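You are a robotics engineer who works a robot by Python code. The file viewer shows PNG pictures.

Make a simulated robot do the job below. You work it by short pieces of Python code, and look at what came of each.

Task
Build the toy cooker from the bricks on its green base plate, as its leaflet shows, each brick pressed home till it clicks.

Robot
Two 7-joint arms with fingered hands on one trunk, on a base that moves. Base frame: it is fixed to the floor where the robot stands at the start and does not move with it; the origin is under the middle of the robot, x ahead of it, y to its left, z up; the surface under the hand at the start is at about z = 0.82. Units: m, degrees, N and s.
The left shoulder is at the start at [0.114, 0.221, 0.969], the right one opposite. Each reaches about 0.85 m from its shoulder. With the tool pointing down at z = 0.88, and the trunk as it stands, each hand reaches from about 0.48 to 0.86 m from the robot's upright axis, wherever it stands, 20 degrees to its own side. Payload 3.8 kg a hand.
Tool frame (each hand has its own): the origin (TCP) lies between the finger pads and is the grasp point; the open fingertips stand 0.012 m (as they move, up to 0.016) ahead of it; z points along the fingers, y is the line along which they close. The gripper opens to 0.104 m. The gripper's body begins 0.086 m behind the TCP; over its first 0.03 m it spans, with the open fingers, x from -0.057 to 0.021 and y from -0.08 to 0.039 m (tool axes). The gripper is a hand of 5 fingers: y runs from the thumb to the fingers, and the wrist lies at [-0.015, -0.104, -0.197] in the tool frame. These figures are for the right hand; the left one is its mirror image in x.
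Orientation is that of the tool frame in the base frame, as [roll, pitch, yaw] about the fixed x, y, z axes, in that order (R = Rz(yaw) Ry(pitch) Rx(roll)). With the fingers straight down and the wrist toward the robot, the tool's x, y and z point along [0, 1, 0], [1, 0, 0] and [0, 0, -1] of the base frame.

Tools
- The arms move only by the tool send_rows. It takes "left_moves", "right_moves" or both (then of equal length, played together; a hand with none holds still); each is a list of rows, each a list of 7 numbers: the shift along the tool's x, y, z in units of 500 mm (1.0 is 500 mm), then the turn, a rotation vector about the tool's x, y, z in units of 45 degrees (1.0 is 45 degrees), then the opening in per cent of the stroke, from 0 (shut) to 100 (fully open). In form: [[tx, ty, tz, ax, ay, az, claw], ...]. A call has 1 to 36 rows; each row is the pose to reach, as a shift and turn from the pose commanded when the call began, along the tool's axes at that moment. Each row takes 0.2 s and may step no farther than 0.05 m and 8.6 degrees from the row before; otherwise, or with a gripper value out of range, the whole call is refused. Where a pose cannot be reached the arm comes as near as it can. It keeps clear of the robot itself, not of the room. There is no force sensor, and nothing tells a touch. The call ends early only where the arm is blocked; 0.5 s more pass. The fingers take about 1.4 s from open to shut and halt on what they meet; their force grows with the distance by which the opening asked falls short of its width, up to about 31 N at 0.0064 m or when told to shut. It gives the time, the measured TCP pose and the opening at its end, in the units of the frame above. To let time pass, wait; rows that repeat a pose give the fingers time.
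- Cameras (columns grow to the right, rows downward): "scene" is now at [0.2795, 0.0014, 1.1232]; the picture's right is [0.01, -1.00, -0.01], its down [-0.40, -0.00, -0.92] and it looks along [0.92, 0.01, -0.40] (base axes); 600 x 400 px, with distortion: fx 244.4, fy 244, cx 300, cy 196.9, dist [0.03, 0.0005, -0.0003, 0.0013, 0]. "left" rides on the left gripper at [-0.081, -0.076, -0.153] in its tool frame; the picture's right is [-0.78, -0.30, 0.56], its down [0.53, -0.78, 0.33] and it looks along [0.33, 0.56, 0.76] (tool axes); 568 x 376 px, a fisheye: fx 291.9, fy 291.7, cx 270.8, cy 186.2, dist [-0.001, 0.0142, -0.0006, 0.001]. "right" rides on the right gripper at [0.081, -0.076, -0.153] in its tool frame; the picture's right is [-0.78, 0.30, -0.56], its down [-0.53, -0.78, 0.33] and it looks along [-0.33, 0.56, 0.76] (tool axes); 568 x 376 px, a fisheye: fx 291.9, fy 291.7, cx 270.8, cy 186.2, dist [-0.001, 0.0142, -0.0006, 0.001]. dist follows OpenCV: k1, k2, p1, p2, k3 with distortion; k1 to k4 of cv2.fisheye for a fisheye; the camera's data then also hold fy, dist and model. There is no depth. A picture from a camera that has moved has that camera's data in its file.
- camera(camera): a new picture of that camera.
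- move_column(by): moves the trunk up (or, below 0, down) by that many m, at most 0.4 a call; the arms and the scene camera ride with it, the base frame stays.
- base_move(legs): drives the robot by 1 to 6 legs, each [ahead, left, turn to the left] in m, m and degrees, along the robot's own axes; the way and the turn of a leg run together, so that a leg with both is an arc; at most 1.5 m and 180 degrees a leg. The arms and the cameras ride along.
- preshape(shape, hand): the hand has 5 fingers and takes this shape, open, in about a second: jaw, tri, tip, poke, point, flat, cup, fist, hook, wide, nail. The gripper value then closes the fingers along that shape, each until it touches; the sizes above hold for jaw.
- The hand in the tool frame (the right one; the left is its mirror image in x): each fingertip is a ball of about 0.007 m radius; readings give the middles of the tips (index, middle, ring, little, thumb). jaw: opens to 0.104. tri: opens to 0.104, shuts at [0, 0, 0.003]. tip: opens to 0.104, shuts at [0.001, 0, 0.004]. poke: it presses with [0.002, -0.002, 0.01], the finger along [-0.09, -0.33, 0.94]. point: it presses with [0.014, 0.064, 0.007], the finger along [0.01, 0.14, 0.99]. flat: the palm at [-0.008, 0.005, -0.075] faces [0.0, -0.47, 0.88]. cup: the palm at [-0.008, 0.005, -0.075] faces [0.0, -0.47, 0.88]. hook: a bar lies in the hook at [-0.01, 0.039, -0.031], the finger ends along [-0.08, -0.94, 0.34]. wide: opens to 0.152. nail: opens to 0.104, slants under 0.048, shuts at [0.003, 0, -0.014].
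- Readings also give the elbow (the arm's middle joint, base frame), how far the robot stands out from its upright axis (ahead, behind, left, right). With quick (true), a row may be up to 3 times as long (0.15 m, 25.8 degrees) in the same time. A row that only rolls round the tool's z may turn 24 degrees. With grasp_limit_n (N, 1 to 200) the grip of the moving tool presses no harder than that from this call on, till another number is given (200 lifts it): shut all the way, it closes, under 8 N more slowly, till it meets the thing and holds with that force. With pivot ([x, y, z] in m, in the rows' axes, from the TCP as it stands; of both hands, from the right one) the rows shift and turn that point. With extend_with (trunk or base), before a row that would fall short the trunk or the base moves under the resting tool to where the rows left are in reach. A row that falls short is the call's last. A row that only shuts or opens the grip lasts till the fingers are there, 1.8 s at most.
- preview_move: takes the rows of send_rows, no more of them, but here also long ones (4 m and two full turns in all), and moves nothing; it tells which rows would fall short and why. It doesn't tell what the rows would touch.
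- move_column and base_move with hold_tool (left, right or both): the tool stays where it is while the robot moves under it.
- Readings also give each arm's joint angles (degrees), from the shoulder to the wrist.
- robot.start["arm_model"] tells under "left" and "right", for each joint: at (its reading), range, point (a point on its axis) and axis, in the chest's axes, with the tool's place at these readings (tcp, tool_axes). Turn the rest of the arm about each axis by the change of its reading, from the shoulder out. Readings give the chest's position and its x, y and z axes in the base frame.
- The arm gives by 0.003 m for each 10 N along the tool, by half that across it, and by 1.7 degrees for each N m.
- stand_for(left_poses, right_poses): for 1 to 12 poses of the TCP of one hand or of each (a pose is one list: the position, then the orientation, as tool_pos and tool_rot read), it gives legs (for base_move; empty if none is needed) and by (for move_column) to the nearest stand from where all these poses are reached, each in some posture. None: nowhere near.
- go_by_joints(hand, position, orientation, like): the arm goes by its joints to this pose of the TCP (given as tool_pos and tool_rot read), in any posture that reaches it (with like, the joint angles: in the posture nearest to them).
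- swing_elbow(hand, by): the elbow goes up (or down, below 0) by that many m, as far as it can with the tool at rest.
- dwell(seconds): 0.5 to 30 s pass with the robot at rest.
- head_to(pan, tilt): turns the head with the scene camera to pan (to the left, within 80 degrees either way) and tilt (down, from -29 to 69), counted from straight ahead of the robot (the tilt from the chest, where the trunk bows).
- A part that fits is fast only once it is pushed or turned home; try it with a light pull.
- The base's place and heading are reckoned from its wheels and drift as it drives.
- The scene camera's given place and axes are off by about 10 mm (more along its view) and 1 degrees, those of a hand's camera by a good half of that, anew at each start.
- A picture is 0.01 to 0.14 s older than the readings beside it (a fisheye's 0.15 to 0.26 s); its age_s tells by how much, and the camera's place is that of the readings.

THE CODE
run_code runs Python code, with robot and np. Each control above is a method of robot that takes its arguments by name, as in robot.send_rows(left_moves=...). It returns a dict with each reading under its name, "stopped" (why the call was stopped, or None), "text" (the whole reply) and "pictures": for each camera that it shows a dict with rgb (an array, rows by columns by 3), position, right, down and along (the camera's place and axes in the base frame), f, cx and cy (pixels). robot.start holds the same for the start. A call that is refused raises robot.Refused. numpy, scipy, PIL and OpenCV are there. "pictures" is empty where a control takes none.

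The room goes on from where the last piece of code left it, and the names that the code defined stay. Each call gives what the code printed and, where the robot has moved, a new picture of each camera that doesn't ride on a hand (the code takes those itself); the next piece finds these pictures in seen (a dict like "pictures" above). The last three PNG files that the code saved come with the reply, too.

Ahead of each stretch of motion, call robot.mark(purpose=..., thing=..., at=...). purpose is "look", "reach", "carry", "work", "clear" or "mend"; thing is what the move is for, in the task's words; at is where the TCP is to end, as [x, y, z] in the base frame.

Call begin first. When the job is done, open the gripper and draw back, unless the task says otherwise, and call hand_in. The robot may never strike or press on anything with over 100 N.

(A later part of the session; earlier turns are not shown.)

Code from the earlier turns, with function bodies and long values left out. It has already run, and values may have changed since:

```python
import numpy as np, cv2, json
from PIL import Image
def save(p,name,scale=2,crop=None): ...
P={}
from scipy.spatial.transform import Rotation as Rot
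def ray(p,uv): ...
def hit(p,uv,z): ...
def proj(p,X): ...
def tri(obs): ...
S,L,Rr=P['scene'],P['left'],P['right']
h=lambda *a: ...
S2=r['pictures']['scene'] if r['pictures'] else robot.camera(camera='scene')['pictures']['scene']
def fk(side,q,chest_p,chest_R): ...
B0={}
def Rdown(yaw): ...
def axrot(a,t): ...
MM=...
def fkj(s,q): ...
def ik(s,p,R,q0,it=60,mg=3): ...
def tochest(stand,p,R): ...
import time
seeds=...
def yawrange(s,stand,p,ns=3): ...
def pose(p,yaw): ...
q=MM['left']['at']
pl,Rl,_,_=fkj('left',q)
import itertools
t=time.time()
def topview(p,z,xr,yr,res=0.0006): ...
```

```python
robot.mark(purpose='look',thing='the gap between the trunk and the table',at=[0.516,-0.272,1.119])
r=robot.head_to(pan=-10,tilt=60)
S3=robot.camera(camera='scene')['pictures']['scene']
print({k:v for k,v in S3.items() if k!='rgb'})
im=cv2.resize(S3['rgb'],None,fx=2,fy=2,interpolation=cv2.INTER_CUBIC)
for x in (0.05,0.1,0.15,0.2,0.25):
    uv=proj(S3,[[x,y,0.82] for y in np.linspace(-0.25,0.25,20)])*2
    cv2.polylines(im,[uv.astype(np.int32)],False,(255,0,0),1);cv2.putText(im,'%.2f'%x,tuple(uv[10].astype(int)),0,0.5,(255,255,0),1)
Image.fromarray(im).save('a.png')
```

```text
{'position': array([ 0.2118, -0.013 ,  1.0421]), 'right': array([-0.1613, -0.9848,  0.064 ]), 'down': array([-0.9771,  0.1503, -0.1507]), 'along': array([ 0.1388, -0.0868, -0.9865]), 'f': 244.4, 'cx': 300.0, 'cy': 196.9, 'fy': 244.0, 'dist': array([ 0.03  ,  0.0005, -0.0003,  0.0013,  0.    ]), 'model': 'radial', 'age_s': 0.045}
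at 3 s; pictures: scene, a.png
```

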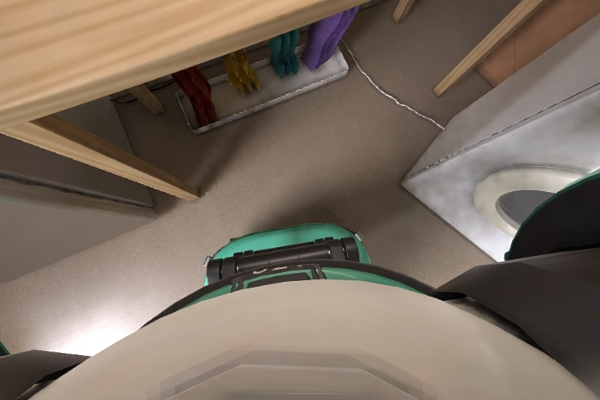

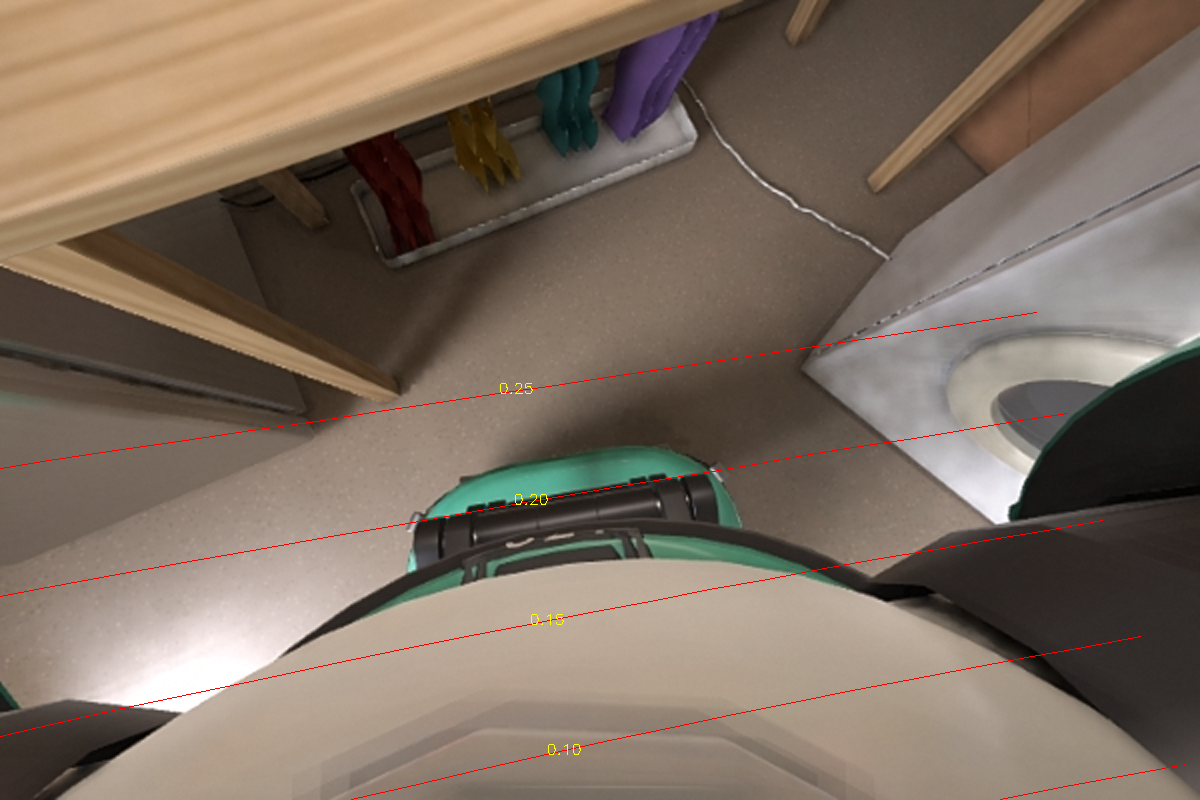

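```python
print('edge',hit(S3,[h(0,238),h(360,110),h(690,0)],0.82))
robot.mark(purpose='reach',thing='the stand from which the bricks and the base plate are in reach',at=[0.79,-0.04,1.119])
r=robot.head_to(pan=-33,tilt=10)
r=robot.base_move(legs=[[0.197,-0.079,27]])
print(r['text'])
for c in ['scene','left','right']:
    P[c]=robot.camera(camera=c)['pictures'][c];save(P[c],c+'.png',2)
```

```text
edge [[ 0.3493  0.212   0.82  ]
 [ 0.3971  0.0597  0.82  ]
 [ 0.441  -0.112   0.82  ]]
time: 7.0
left_tool_pos: [0.5957, 0.3216, 1.0825]
left_tool_rot: [-179.9, 0.0, 117.5]
left_width: 0.1038
left_shape: jaw
left_fingertips: [[-0.006, 0.0576, 0.0034], [0.0107, 0.0589, 0.0038], [0.0286, 0.0601, -0.0005], [0.0435, 0.0571, -0.0185], [-0.0003, -0.0592, 0.0024]]
left_joint angles: [130.7, 39.5, -55.4, 103.9, 81.1, -115.2, 58.2]
left_elbow: [0.326, 0.4695, 1.0625]
right_tool_pos: [0.7904, -0.0336, 1.1177]
right_tool_rot: [-179.9, 0.0, 117.5]
right_width: 0.1036
right_shape: jaw
right_fingertips: [[0.006, 0.0578, 0.0027], [-0.011, 0.0592, 0.0044], [-0.028, 0.0591, -0.0004], [-0.0433, 0.0576, -0.0184], [0.0009, -0.0589, 0.0017]]
right_joint angles: [14.4, 128.6, 45.8, 95.7, 116.1, -82.5, 31.8]
right_elbow: [0.5477, -0.3451, 1.1648]
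trunk travel left (down, up): [-0.075, 0.381]
robot x, y, heading: [0.2032, -0.0321, 27.4]
stands out: [0.592, 0.363, 0.466, 0.515]
chest position: [0.2772, 0.0045, 0.9835]
chest axes: [[0.8246, 0.4284, -0.3694], [-0.461, 0.8874, 0.0], [0.3279, 0.1703, 0.9293]]
head pan, tilt: [-33.0, 10.0]
at 7 s; pictures: scene, scene.png, left.png, right.png
```

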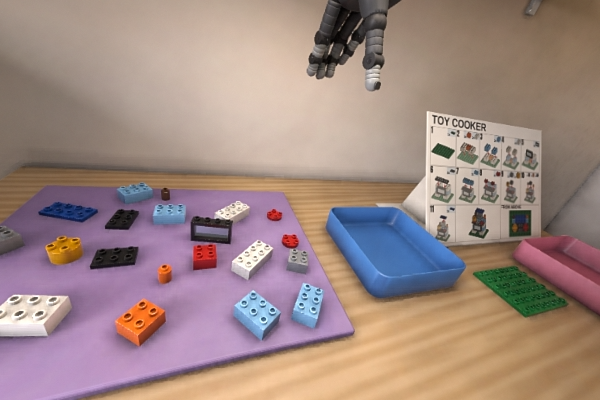

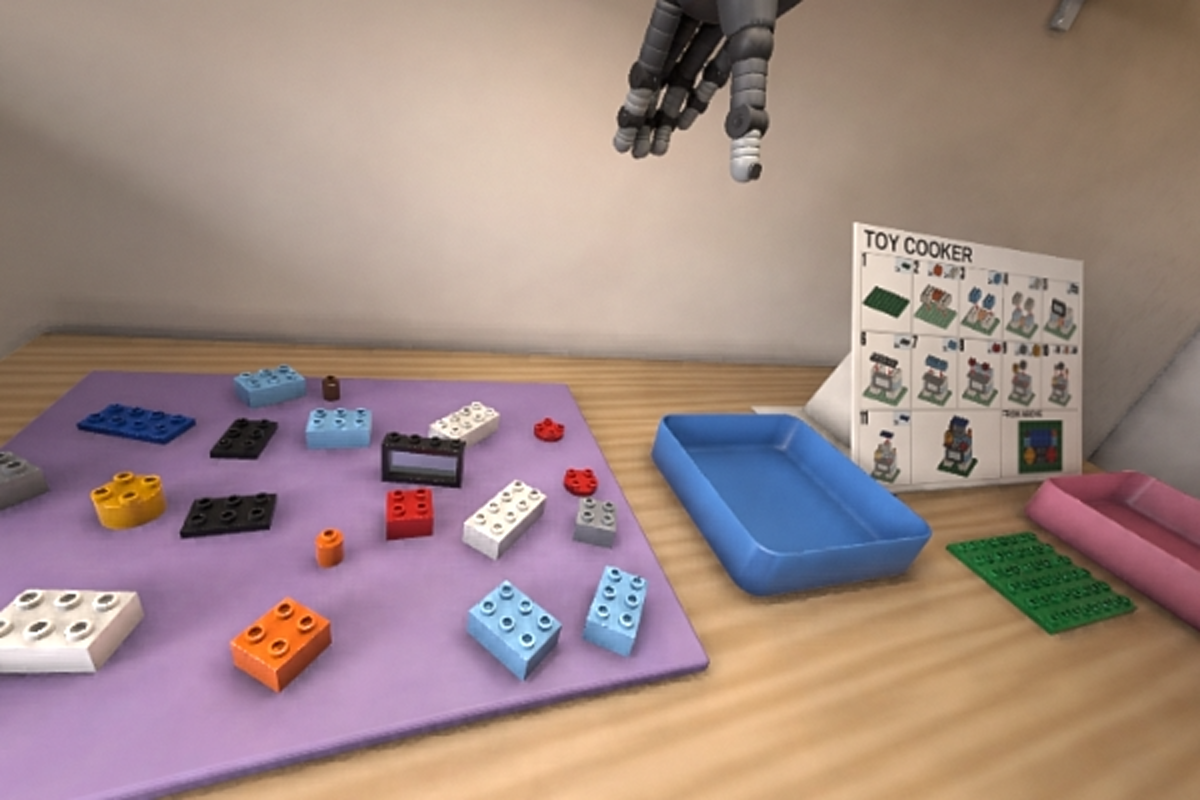

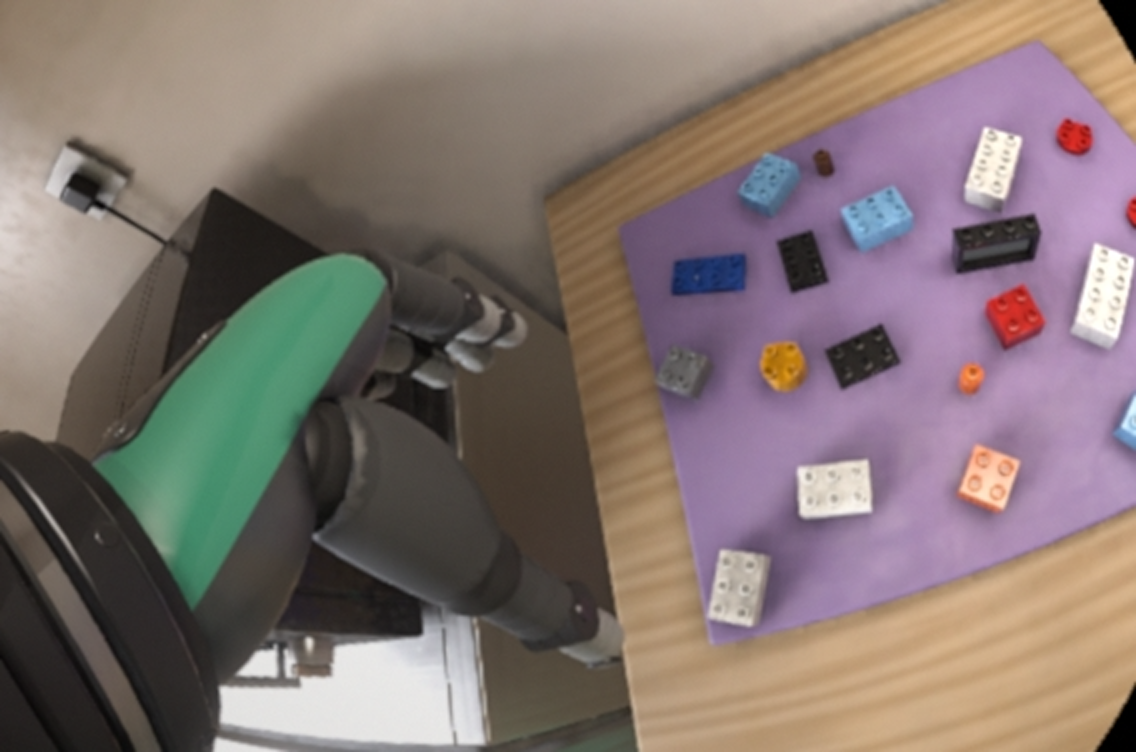

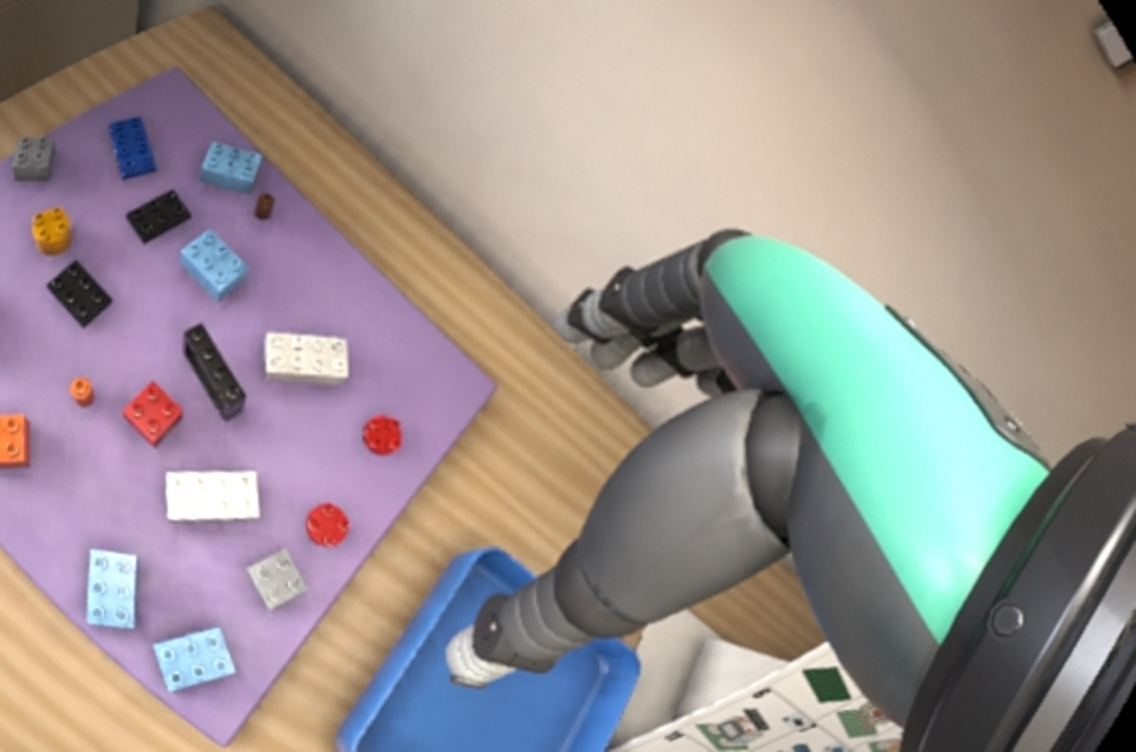

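```python
AS,AL,AR=P['scene'],P['left'],P['right']
state=r
for n,o in dict(TL=[(S,h(820,211)),(Rr,h(691,36)),(AS,h(854,223))],TR=[(S,h(1062,201)),(Rr,h(906,235)),(AS,h(1083,261))],
  bracket=[(S,h(993,18)),(Rr,h(1012,38)),(AS,h(1058,29))],
  tabFL=[(S,h(278,395)),(AL,h(545,203)),(AR,h(215,8))],
  matFL=[(S,h(312,409)),(AL,h(621,229)),(AR,h(178,68)),(AS,h(92,372))],
  matFR=[(AL,h(1037,41)),(AR,h(496,385)),(AS,h(567,385))],
  matNR=[(AR,h(227,744)),(AS,h(708,662))],
  sideb=[(S,h(170,393)),(AL,h(443,251))]).items():
    X,e=tri(o);print(n,X,np.round(e,4))
d=ray(S,h(95,402))[0];nrm=np.array([-d[1],d[0],0]);dl=ray(AL,h(215,190))[0]
t=nrm@(S['position']-AL['position'])/(nrm@dl);print('TV top far',AL['position']+t*dl)
print('TV near bottom',hit(AL,h(422,632),0.62),hit(AL,h(422,632),0.55))
print('leaflet bottom',hit(AS,[h(851,494),h(1083,478)],0.82))
print('blue tray',hit(AS,[h(660,416),h(795,413),h(932,530),h(750,555)],0.868))
print('pink tray',hit(AS,[h(1040,482),h(1135,472)],0.868))
print('plate',hit(AS,[h(946,547),h(1030,532),h(1137,607),h(1053,629)],0.827))
```

```text
TL [ 1.0222 -0.2945  1.0797] [0.0022 0.0023 0.0011]
TR [ 1.1671 -0.7417  1.0789] [0.0035 0.003  0.0009]
bracket [ 1.3699 -0.6729  1.3753] [0.0066 0.0119 0.0059]
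tabFL [0.9561 0.5192 0.8246] [0.0171 0.016  0.002 ]
matFL [0.8813 0.4171 0.8379] [0.0119 0.0147 0.0069 0.0095]
matFR [ 1.0064 -0.0064  0.827 ] [0.0057 0.002  0.0074]
matNR [ 0.6384 -0.0948  0.8554] [0.0028 0.0028]
sideb [0.908  0.6317 0.8513] [0.0168 0.0168]
TV top far [0.7646 0.553  1.1464]
TV near bottom [[0.4595 0.8294 0.62  ]] [[0.4474 0.8993 0.55  ]]
leaflet bottom [[ 0.8714 -0.3327  0.82  ]
 [ 0.9816 -0.7459  0.82  ]]
blue tray [[ 0.8984 -0.1049  0.868 ]
 [ 0.9526 -0.2821  0.868 ]
 [ 0.7685 -0.3286  0.868 ]
 [ 0.7147 -0.1408  0.868 ]]
pink tray [[ 0.8747 -0.5395  0.868 ]
 [ 0.9316 -0.7289  0.868 ]]
plate [[ 0.7959 -0.3875  0.827 ]
 [ 0.8364 -0.5187  0.827 ]
 [ 0.7474 -0.5426  0.827 ]
 [ 0.7124 -0.4204  0.827 ]]
at 7 s; pictures: none, as the robot has not moved
```

```python
def RE(rpy): return Rot.from_euler('xyz',rpy,degrees=True).as_matrix()
def meas(r,s='right'): return np.array(r[s+'_tool_pos'],float),RE(r[s+'_tool_rot'])
CMD={s:list(meas(state,s))+[100.0] for s in ('left','right')}
def Rp(yaw,pitch=0,roll=0): # pitch>0: fingers swing toward tool y
    return Rdown(yaw)@axrot([1,0,0],-np.radians(pitch))@axrot([0,1,0],np.radians(roll))
def densepath(s,wps,blend):
    pts=[(CMD[s][0],CMD[s][1],CMD[s][2])]
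    for w in wps:
        pts.append((np.array(w[0],float),w[1] if len(w)>1 and w[1] is not None else pts[-1][1],w[2] if len(w)>2 and w[2] is not None else pts[-1][2]))
    def lerp(a,b,t):
        rv=Rot.from_matrix(a[1].T@b[1]).as_rotvec()
        return (a[0]+(b[0]-a[0])*t,a[1]@Rot.from_rotvec(rv*t).as_matrix(),a[2]+(b[2]-a[2])*t)
    out=[];cur=pts[0]
    for i in range(1,len(pts)):
        if i<len(pts)-1:
            l0=np.linalg.norm(pts[i][0]-pts[i-1][0]);l1=np.linalg.norm(pts[i+1][0]-pts[i][0])
            a=lerp(pts[i],pts[i-1],min(0.5,blend/max(l0,1e-6)));b=lerp(pts[i],pts[i+1],min(0.5,blend/max(l1,1e-6)))
            out+=[lerp(cur,a,t) for t in np.linspace(0,1,40)]
            out+=[lerp(lerp(a,pts[i],t),lerp(pts[i],b,t),t) for t in np.linspace(0,1,30)]
            cur=b
        else: out+=[lerp(cur,pts[i],t) for t in np.linspace(0,1,40)]
    return out,lerp
def plan(s,wps,step=0.042,rstep=7.5,blend=0.05,n=None,ease=2):
    D,lerp=densepath(s,wps,blend)
    c=[0]
    for a,b in zip(D[:-1],D[1:]):
        c.append(c[-1]+max(np.linalg.norm(a[0]-b[0])/step,np.degrees(Rot.from_matrix(a[1].T@b[1]).magnitude())/rstep,abs(a[2]-b[2])/25,1e-9))
    c=np.array(c)
    def prof(n):
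        v=np.array([min(1,(i+1)/(ease+1),(n-i)/(ease+1)) for i in range(n)]);return v
    if n is None:
        n=1
        while prof(n).sum()<c[-1] and n<200:n+=1
    v=prof(n);u=np.cumsum(v)/v.sum()*c[-1]
    res=[]
    for x in u:
        i=min(max(np.searchsorted(c,x),1),len(c)-1);res.append(lerp(D[i-1],D[i],np.clip((x-c[i-1])/(c[i]-c[i-1]),0,1)))
    return res
def torows(s,poses):
    p0,R0=CMD[s][:2]
    return [[float(x) for x in np.r_[R0.T@(p-p0)/0.5,np.degrees(Rot.from_matrix(R0.T@R).as_rotvec())/45,np.clip(c,0,100)]] for p,R,c in poses]
LOG=[]
def send(right=None,left=None,**kw):
    global state
    n=len(right if right is not None else left)
    for i in range(0,n,36):
        a={}
        if right is not None:a['right_moves']=torows('right',right[i:i+36])
        if left is not None:a['left_moves']=torows('left',left[i:i+36])
        r=robot.send_rows(**a,**kw);state=r;LOG.append({k:v for k,v in r.items() if k!='pictures'})
        for s,ps in (('right',right),('left',left)):
            if ps is not None:
                CMD[s]=list(ps[i:i+36][-1])
                p,R=meas(r,s)
                print(s,'t',r['time'],'pos',p,'err mm',np.round((p-CMD[s][0])*1000,1),'rot err',np.round(np.degrees(Rot.from_matrix(R@CMD[s][1].T).as_rotvec()),2),'w',r[s+'_width'],'elbow',r[s+'_elbow'],'q',r[s+'_joint angles'])
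        if r['stopped']:
            print('STOPPED',r['stopped']);print(r['text']);break
    return r
def preview(right=None,left=None):
    a={}
    if right is not None:a['right_moves']=torows('right',right[:36])
    if left is not None:a['left_moves']=torows('left',left[:36])
    o=robot.preview_move(**a);print(o['text']);return o
CAMT=np.array([0.081,-0.076,-0.153])
TL=np.array([1.0222,-0.2945,1.0797]);TR=np.array([1.167,-0.742,1.079]);BL=np.array([0.871,-0.333,0.82])
ex=(TR-TL)/np.linalg.norm(TR-TL);eu=TL-BL;eu-=ex*(eu@ex);eu/=np.linalg.norm(eu);nn=np.cross(eu,ex);print(ex,eu,nn)
def readpose(s,up=0.16,dist=0.235,pitch=25,yaw=18):
    R=Rp(yaw,pitch);cam=BL+ex*s+eu*up-nn*dist
    return cam-R@CAMT,R
for s in (0.08,0.21,0.34):
    p,R=readpose(s);tip=p+R@np.array([0,0.014,0.011]);print(p,tip,'clear',(BL-tip)@nn)
p1,R1=readpose(0.09)
pr=plan('right',[(p1+[-0.04,0.03,0.06],R1,20),(p1,R1,10)])
pl=plan('left',[((0.52,0.36,1.32),Rp(27,45),30)],n=len(pr))
print(len(pr));o=preview(pr,pl)
o=preview(plan('right',[(p1,R1,10),(readpose(0.34)[0],R1,10)]))
```

```text
[ 0.3079 -0.9514 -0.0015] [0.4896 0.1571 0.8577] [ 0.8158  0.2648 -0.5142]
[ 0.9343 -0.482   0.9714] [ 0.9508 -0.4766  0.9673] clear 0.048704669373484936
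[ 0.9743 -0.6057  0.9712] [ 0.9908 -0.6003  0.9672] clear 0.0487046693734848
[ 1.0143 -0.7293  0.971 ] [ 1.0308 -0.724   0.967 ] clear 0.04870466937348497
15
every row is in reach
left fingertips at the last pose, as now bent (base frame): [[0.559, 0.374, 1.36], [0.553, 0.39, 1.36], [0.543, 0.404, 1.364], [0.523, 0.41, 1.375], [0.482, 0.342, 1.278]]
right fingertips at the last pose, as now bent (base frame): [[0.986, -0.469, 0.994], [0.992, -0.485, 0.993], [0.996, -0.502, 0.997], [0.991, -0.519, 1.013], [0.887, -0.508, 0.945]]
right hand would fall short: row 16, 17, 18, 19, 20 (row 16: the arm is stretched; short by 0.04 m and 0.0 degrees; no clear posture reaches the last pose from here; it does with the base 0.0 m ahead and -0.3 to the left; with extend_with the robot looks for a place from which the rows are in reach)
right fingertips at the last pose, as now bent (base frame): [[1.063, -0.707, 0.993], [1.069, -0.723, 0.993], [1.073, -0.74, 0.996], [1.068, -0.757, 1.013], [0.963, -0.746, 0.945]]
at 7 s; pictures: scene
```

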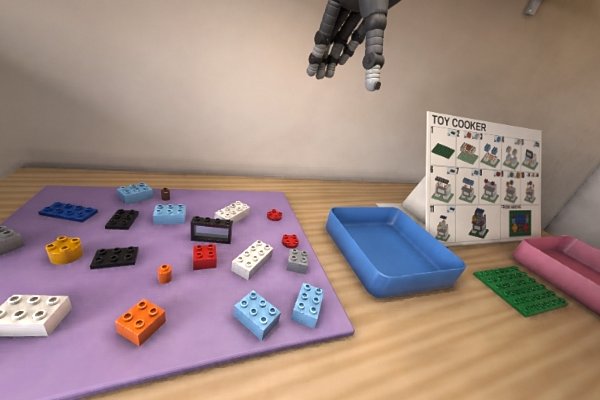

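```python
def handpts(c):
    g=0.007+0.052*c/100
    return np.array([[0.006,g+0.007,0.011],[-0.028,g+0.007,0.008],[-0.05,g+0.007,-0.01],[0,-g-0.007,0.01],[0.02,0.074*c/100+0.045*(1-c/100),-0.04],[-0.058,0.074*c/100+0.045*(1-c/100),-0.04]])
print('min clearance',min(((BL-(p+handpts(c)@R.T))@nn).min() for p,R,c in pr))
robot.mark(purpose='look',thing='the leaflet',at=[float(x) for x in p1])
r=send(pr,pl)
PICS=[]
def snap(c='right',n=1,tag=''):
    ims=[]
    for i in range(n):
        o=robot.camera(camera=c);p=o['pictures'][c];ims.append(p['rgb'].astype(np.float32))
    p=dict(p);p['f32']=np.mean(ims,0);p['rgb']=np.clip(p['f32']+0.5,0,255).astype(np.uint8);p['tag']=tag;p['cam']=c
    p['tool']=meas(state,c if c!='scene' else 'right');p['cmd']=list(CMD['right']);p['w']=state['right_width'];p['tips']=np.array(state['right_fingertips']);p['ims']=ims if n>1 else None
    PICS.append(p);return p
time.sleep(0.3)
V1=snap(n=4,tag='leaf1');save(V1,'a.png',2)
print([np.abs(V1['ims'][i]-V1['ims'][i+1]).mean() for i in range(3)]);print(V1['position'])
```

```text
min clearance 0.045794345799437856
right t 10.5 pos [ 0.937  -0.4924  0.971 ] err mm [-0.4 -0.9 -0.4] rot err [ 0.16 -0.16 -0.1 ] w 0.0103 elbow [0.5763, -0.4045, 0.8925] q [39.0, 68.1, 57.1, 68.3, 65.3, -88.3, -34.9]
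left t 10.5 pos [0.5199 0.3593 1.3227] err mm [-0.1 -0.7  2.7] rot err [ 0.13 -0.04 -0.  ] w 0.0303 elbow [0.2263, 0.4609, 1.1339] q [159.2, 49.7, -58.1, 101.7, 70.0, -97.8, 44.2]
[np.float32(2.7918665), np.float32(2.6843224), np.float32(6.901182)]
[ 0.784  -0.4562  1.0772]
at 11 s; pictures: scene, a.png
```

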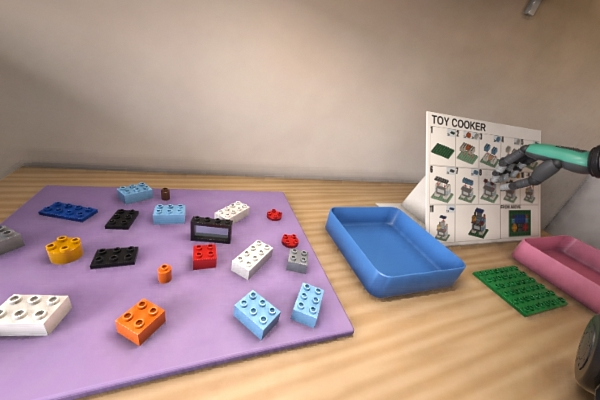

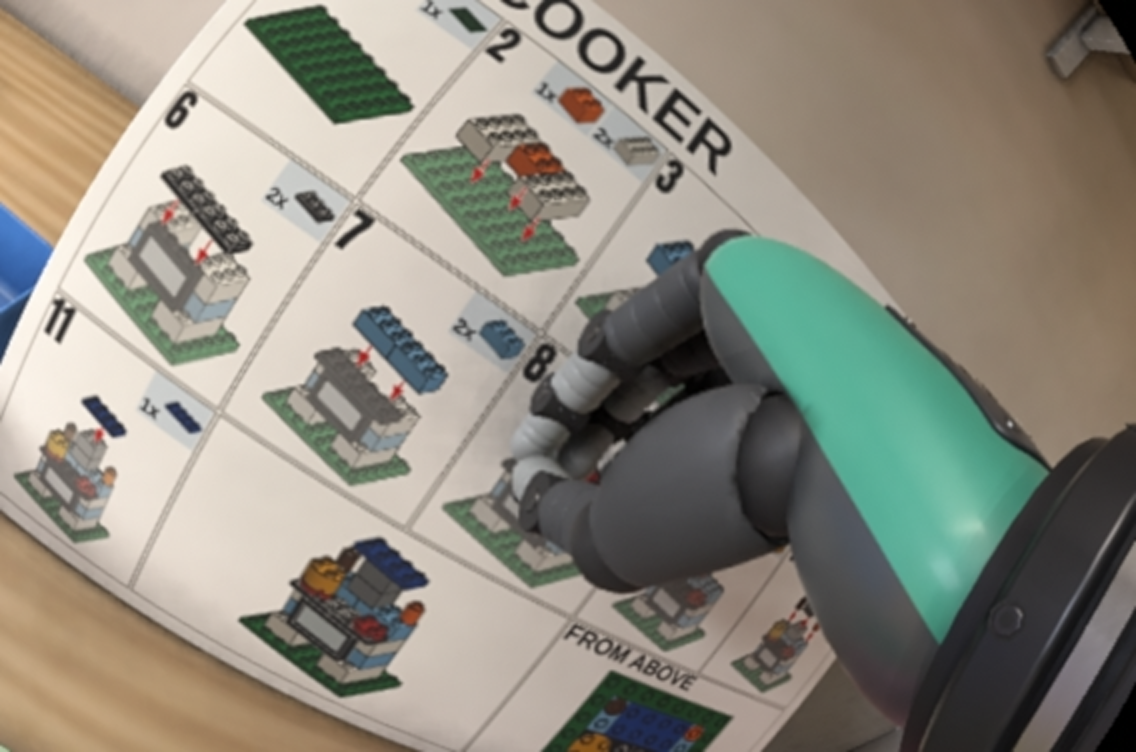

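```python
def rect(p,sr,ur,res=0.0002,key='f32'):
    ss=np.arange(sr[0],sr[1],res);us=np.arange(ur[1],ur[0],-res)
    U,Sx=np.meshgrid(us,ss,indexing='ij')
    X=BL+Sx.reshape(-1,1)*ex+U.reshape(-1,1)*eu
    uv=proj(p,X).reshape(U.shape+(2,)).astype(np.float32)
    src=p.get(key,p['rgb']).astype(np.float32)
    src=src+1.2*(src-cv2.GaussianBlur(src,(0,0),1.0))
    return np.clip(cv2.remap(src,uv[...,0],uv[...,1],cv2.INTER_LANCZOS4)*1.15,0,255).astype(np.uint8)
V1=snap(n=8,tag='leaf1')
Image.fromarray(rect(V1,(0,0.2),(0.17,0.29),0.00015)).save('a.png')
Image.fromarray(rect(V1,(0,0.2),(0.09,0.2),0.00015)).save('b.png')
Image.fromarray(rect(V1,(0,0.27),(0.0,0.11),0.00018)).save('c.png')
```

```text
at 11 s; pictures: a.png, b.png, c.png
```

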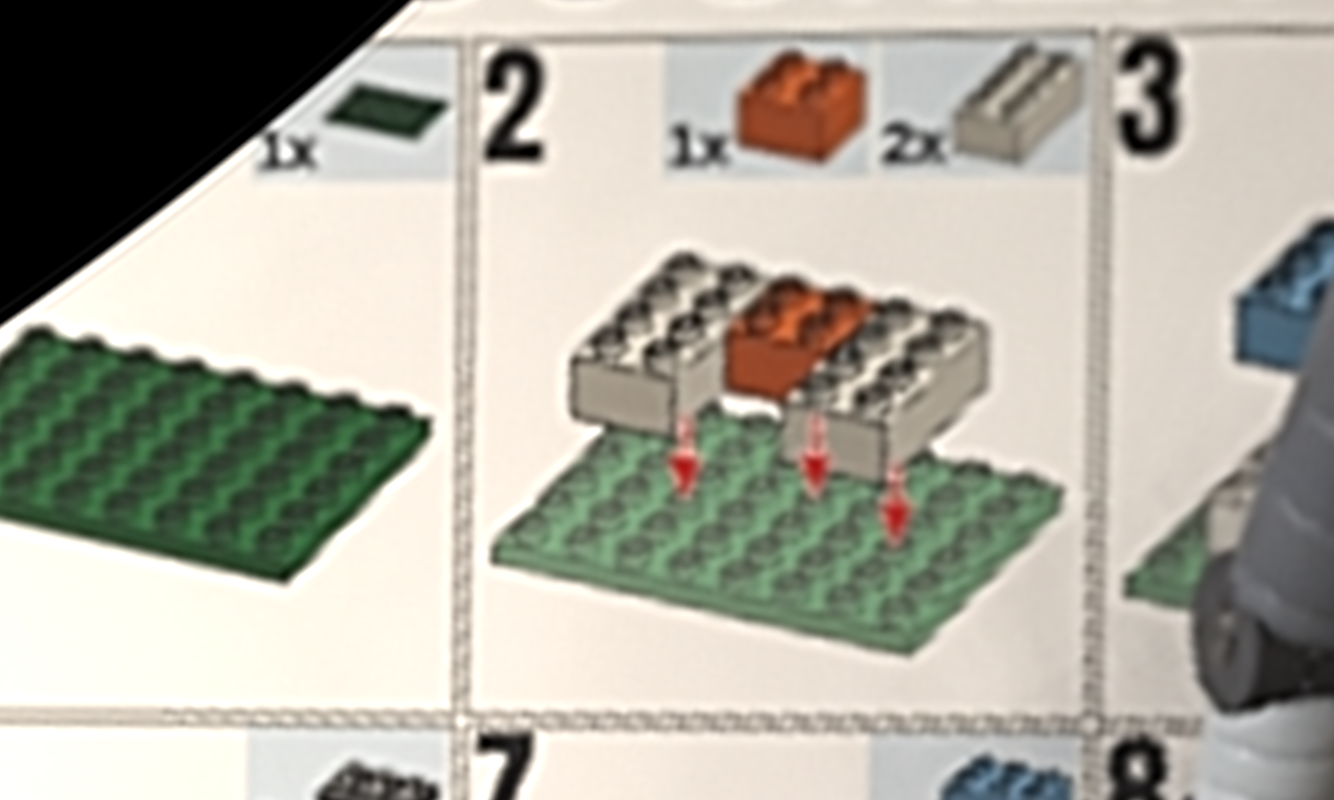

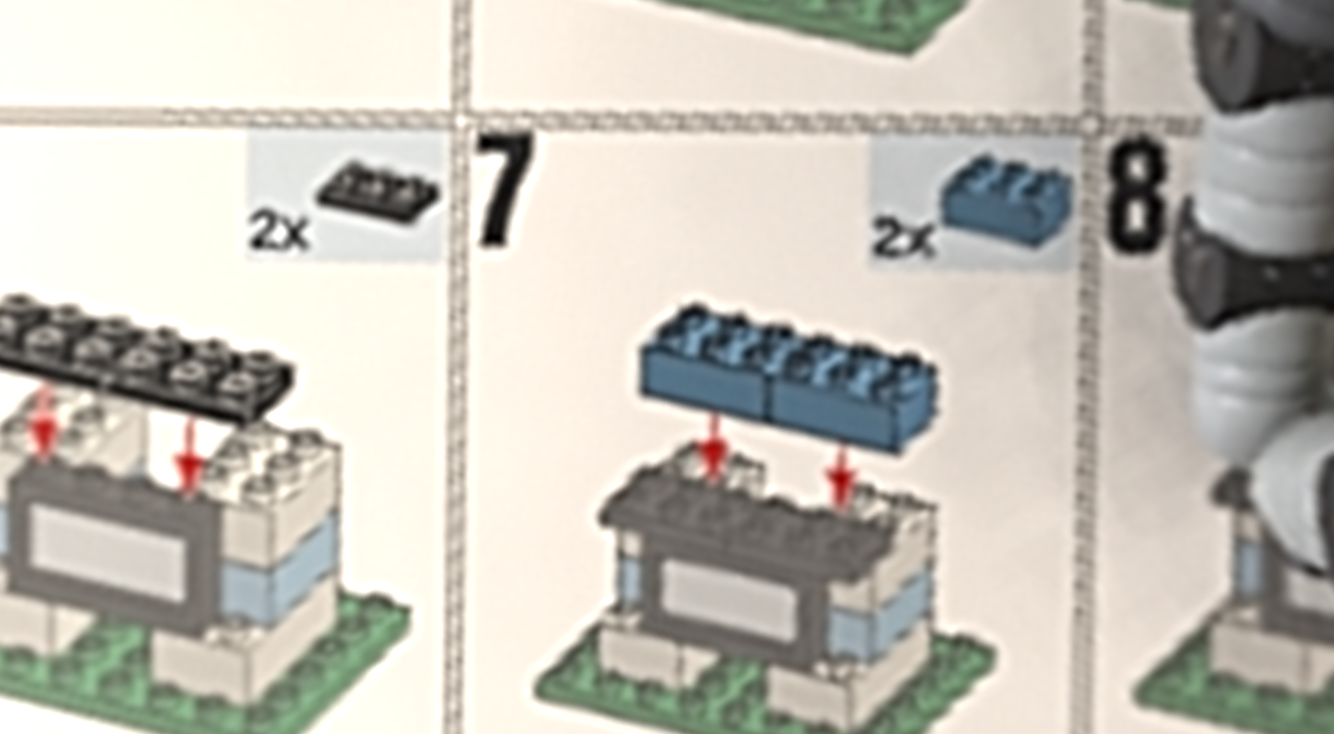

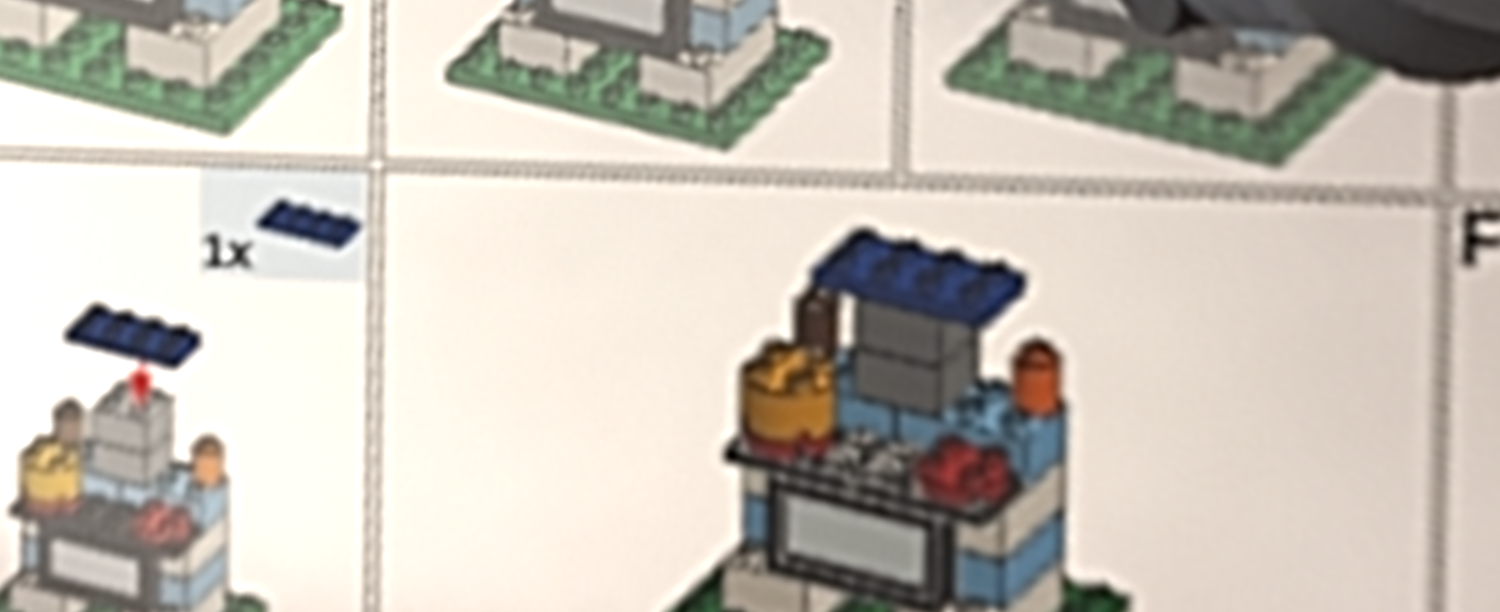

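```python
Image.fromarray(rect(V1,(-0.03,0.27),(-0.03,0.11),0.0002)).save('a.png')
Image.fromarray(rect(V1,(0.24,0.47),(-0.04,0.17),0.00022)).save('b.png')
def chest(r): return np.array(r['chest position']),Rot.from_matrix(np.array(r['chest axes']).T).as_matrix()
cP,cQ=chest(state)
q=np.radians([14.4, 128.6, 45.8, 95.7, 116.1, -82.5, 31.8])
for p,R,c in pr:
    q,ok,O=ik('right',cQ.T@(p-cP),cQ.T@R,q)
    print(ok,np.round(np.degrees(q),1),cP+cQ@O[3])
print(state['text'])
```

```text
True [ 15.4 126.5  44.9  96.9 114.6 -82.4  31.4] [ 0.5497 -0.354   1.157 ]
True [ 18.2 121.7  43.1  99.2 111.5 -83.   30.2] [ 0.5481 -0.3723  1.139 ]
True [ 22.7 114.3  40.6 101.7 106.4 -84.7  27.9] [ 0.5469 -0.3958  1.1081]
True [ 27.4 106.6  38.5 103.3 100.8 -87.3  24.8] [ 0.5482 -0.4137  1.0727]
True [ 32.2  98.5  37.3 103.9  94.5 -90.9  20.8] [ 0.5528 -0.4244  1.0338]
True [ 36.4  90.2  37.7 103.5  87.8 -95.1  15.8] [ 0.5606 -0.4269  0.9943]
True [ 39.2  82.8  40.2 102.1  81.3 -98.9   9.6] [ 0.5688 -0.4228  0.9597]
True [  40.4   77.1   44.1   99.7   75.8 -101.2    2.8] [ 0.5743 -0.4167  0.9337]
True [  40.7   73.2   48.2   96.3   71.6 -101.8   -4.1] [ 0.577  -0.4115  0.9163]
True [  40.9   70.8   51.9   92.    68.5 -101.2  -10.9] [ 0.5778 -0.4083  0.9058]
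True [ 41.1  69.7  55.1  86.6  66.3 -99.6 -17.6] [ 0.5778 -0.407   0.9012]
True [ 41.4  69.1  57.3  80.3  64.8 -97.  -24.2] [ 0.5776 -0.4065  0.8992]
True [ 41.2  68.3  57.5  74.3  64.  -93.2 -30. ] [ 0.5781 -0.4048  0.895 ]
True [ 41.1  67.6  56.6  70.7  63.9 -90.5 -33.4] [ 0.5788 -0.4033  0.892 ]
True [ 41.2  67.5  55.9  68.6  64.  -89.  -35.1] [ 0.5792 -0.4028  0.8914]
time: 10.5
left_tool_pos: [0.5199, 0.3593, 1.3227]
left_tool_rot: [134.9, -0.1, 117.0]
left_width: 0.0303
left_shape: jaw
left_fingertips: [[-0.0053, 0.0229, 0.0041], [0.0105, 0.0222, 0.0044], [0.0273, 0.0235, 0.0001], [0.0427, 0.0257, -0.0118], [0.0, -0.0228, 0.0034]]
left_joint angles: [159.2, 49.7, -58.1, 101.7, 70.0, -97.8, 44.2]
left_elbow: [0.2263, 0.4609, 1.1339]
right_tool_pos: [0.937, -0.4924, 0.971]
right_tool_rot: [154.8, -0.1, 107.9]
right_width: 0.0103
right_shape: jaw
right_fingertips: [[0.0065, 0.0124, 0.0043], [-0.0113, 0.0121, 0.0035], [-0.0272, 0.0138, 0.0001], [-0.0429, 0.0153, -0.0116], [-0.0004, -0.0128, 0.0026]]
right_joint angles: [39.0, 68.1, 57.1, 68.3, 65.3, -88.3, -34.9]
right_elbow: [0.5763, -0.4045, 0.8925]
left joints allow a turn about the tool's z of: [110.0, -40.0]
right joints allow a turn about the tool's z of: [110.0, -30.0]
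trunk travel left (down, up): [-0.075, 0.381]
robot x, y, heading: [0.203, -0.0321, 27.3]
stands out: [0.488, 0.363, 0.506, 0.807]
chest position: [0.2757, 0.0033, 0.9843]
chest axes: [[0.8248, 0.4283, -0.3691], [-0.4608, 0.8875, 0.0001], [0.3276, 0.17, 0.9294]]
head pan, tilt: [-33.0, 10.0]
at 11 s; pictures: a.png, b.png
```

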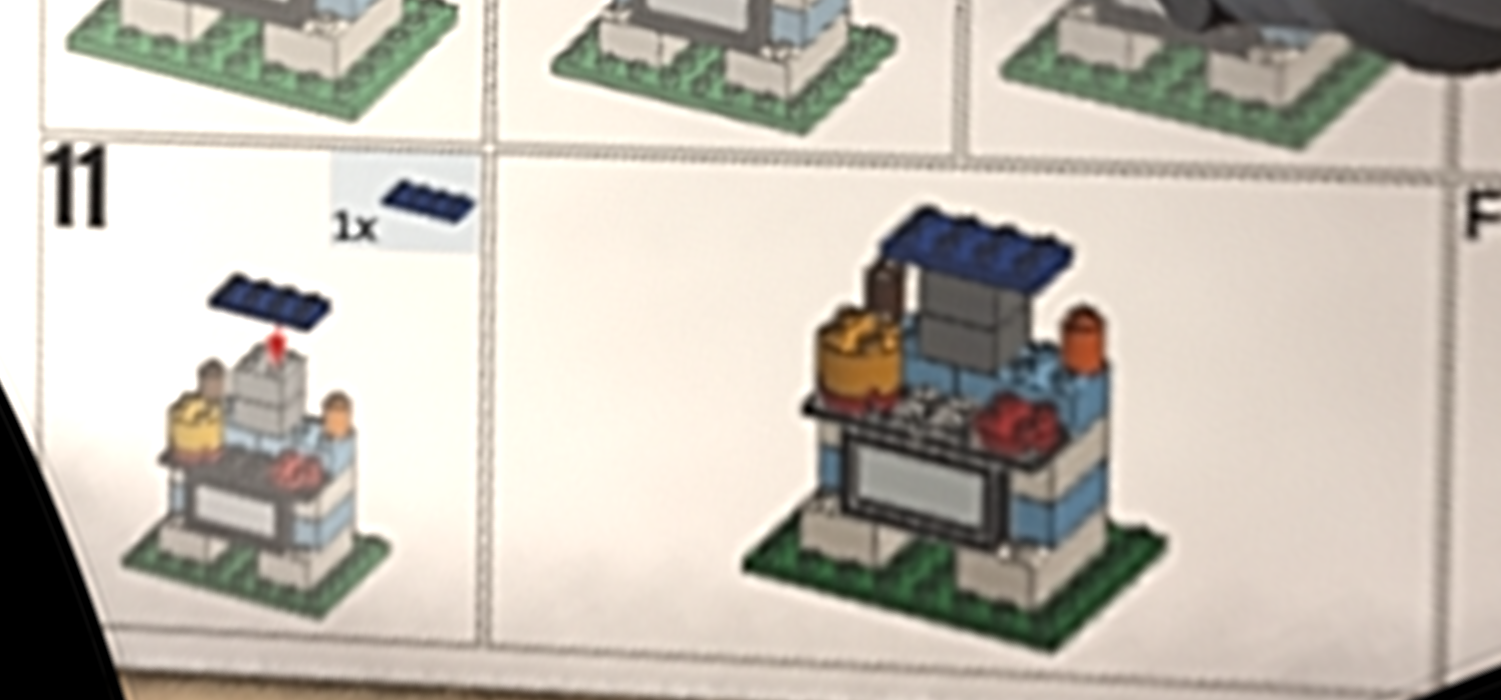

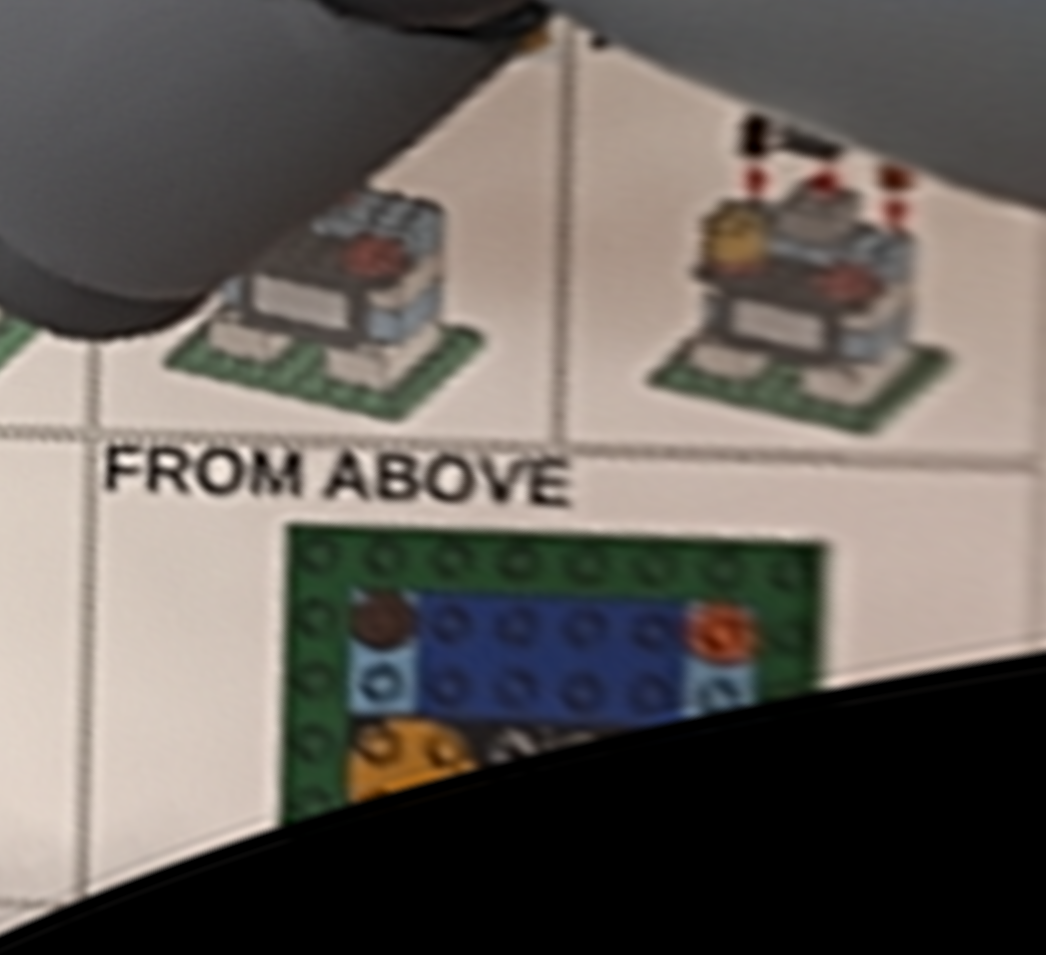

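```python
Image.fromarray(rect(AS,(-0.03,0.48),(-0.02,0.31),0.0004)).save('a.png')
Image.fromarray(rect(Rr,(-0.03,0.48),(0.1,0.33),0.0004)).save('b.png')
Image.fromarray(rect(V1,(-0.03,0.18),(0.07,0.19),0.00016)).save('c.png')
```

```text
at 11 s; pictures: a.png, b.png, c.png
```

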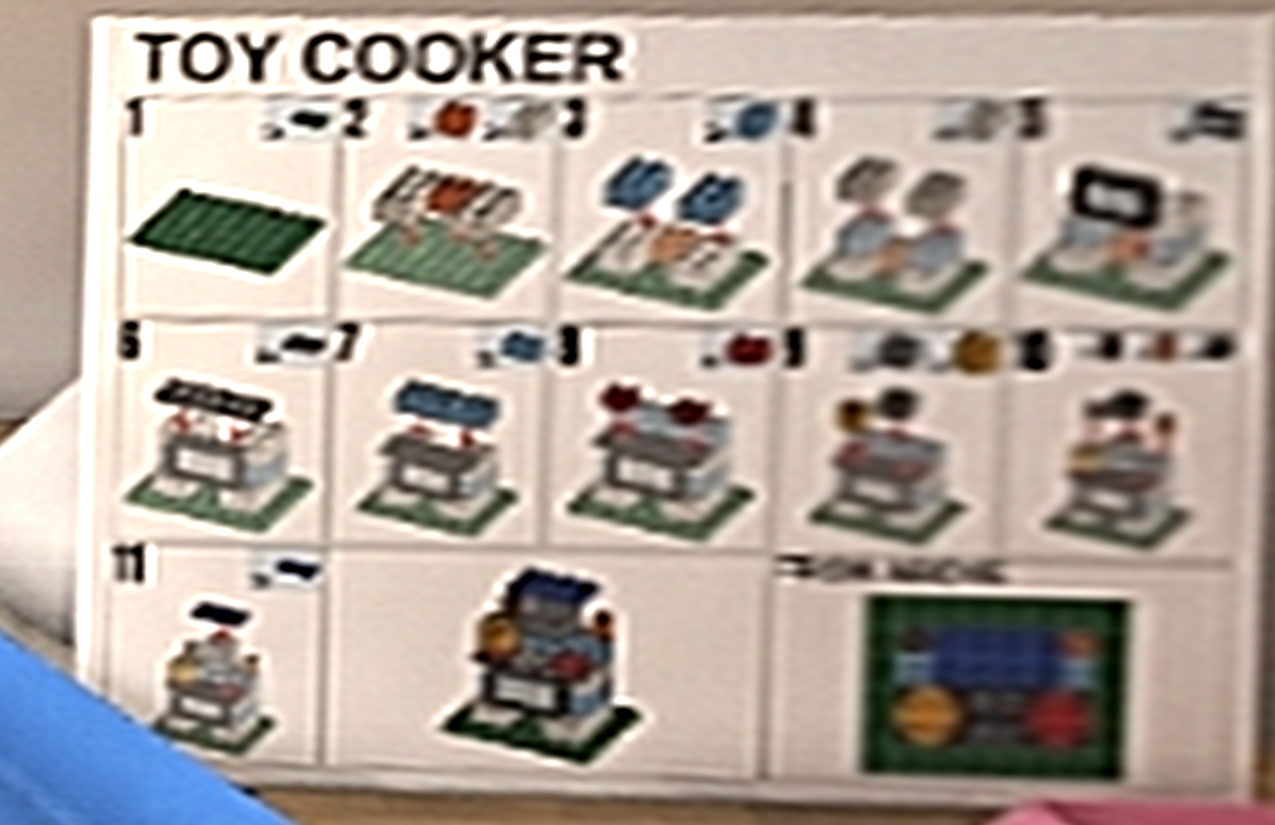

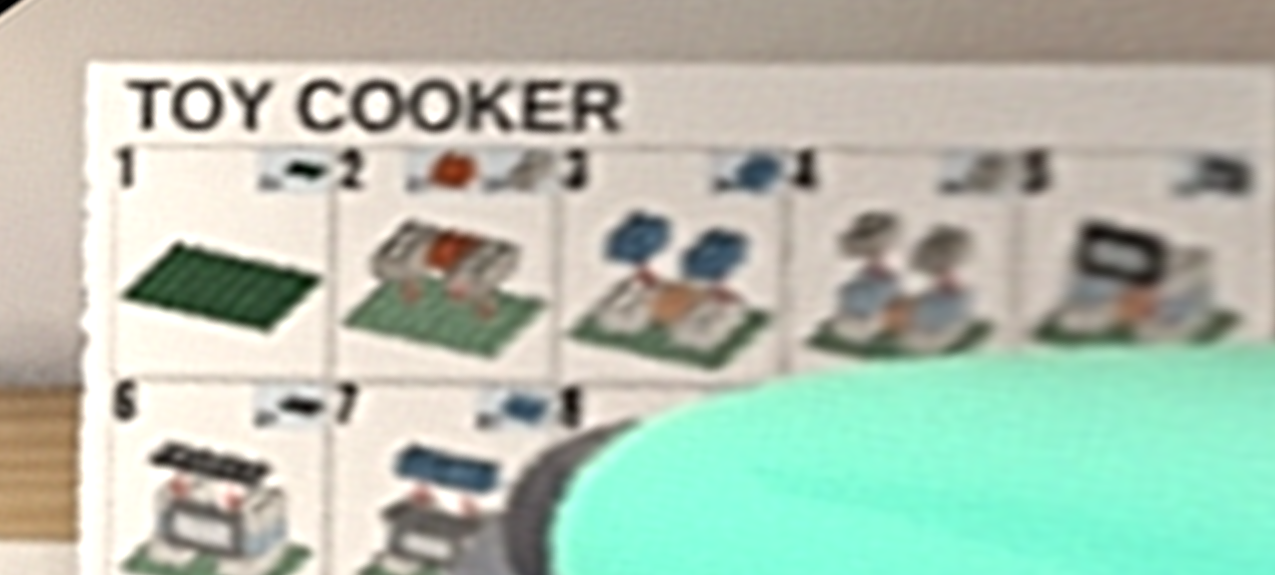

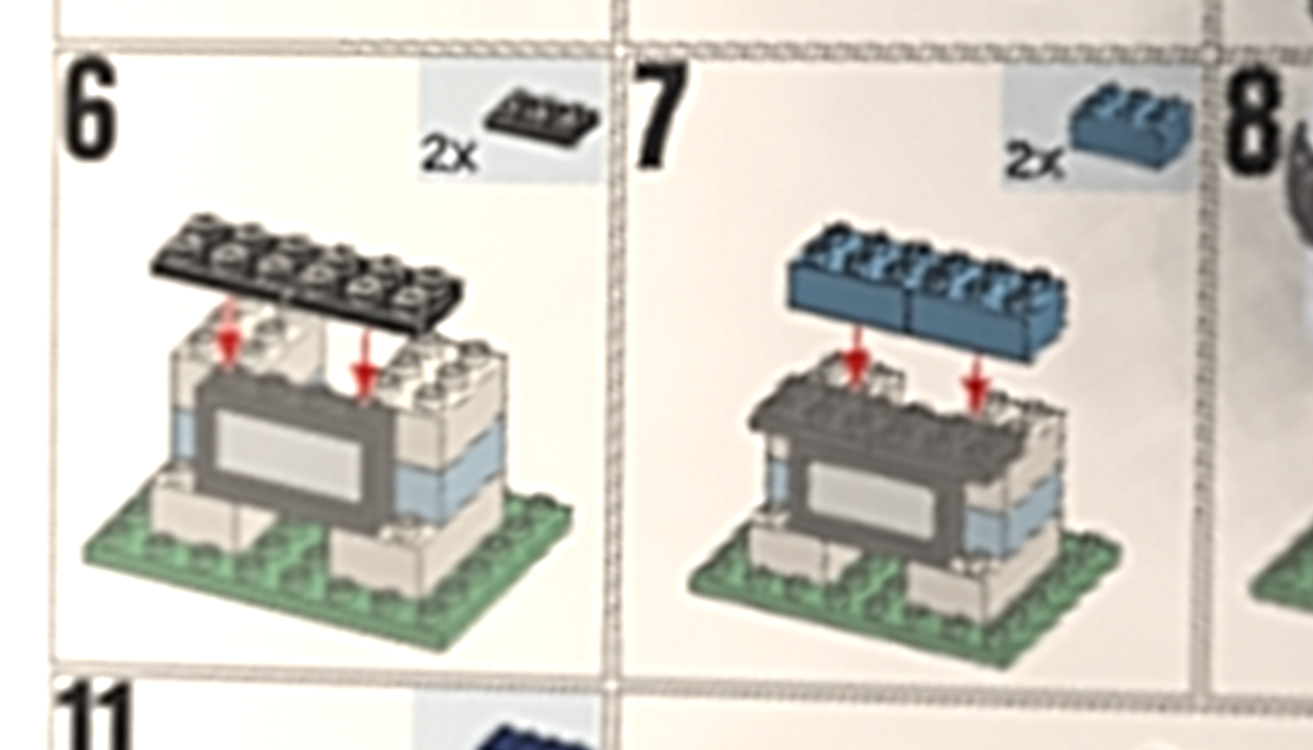

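```python
import os,shutil,importlib.util
print(shutil.which('gcc'),shutil.which('cc'),os.cpu_count(),[ (m,importlib.util.find_spec(m) is not None) for m in ['numba','torch','jax','skimage','matplotlib']],cv2.__version__)
Sx=snap('scene',n=6,tag='stand')
save(Sx,'a.png',6,(100,220,335,360))
save(Sx,'b.png',7,(110,175,315,275))
save(Sx,'c.png',10,(465,255,580,325))
```

```text
None None 2 [('numba', False), ('torch', False), ('jax', False), ('skimage', False), ('matplotlib', False)] 4.12.0
at 11 s; pictures: a.png, b.png, c.png
```

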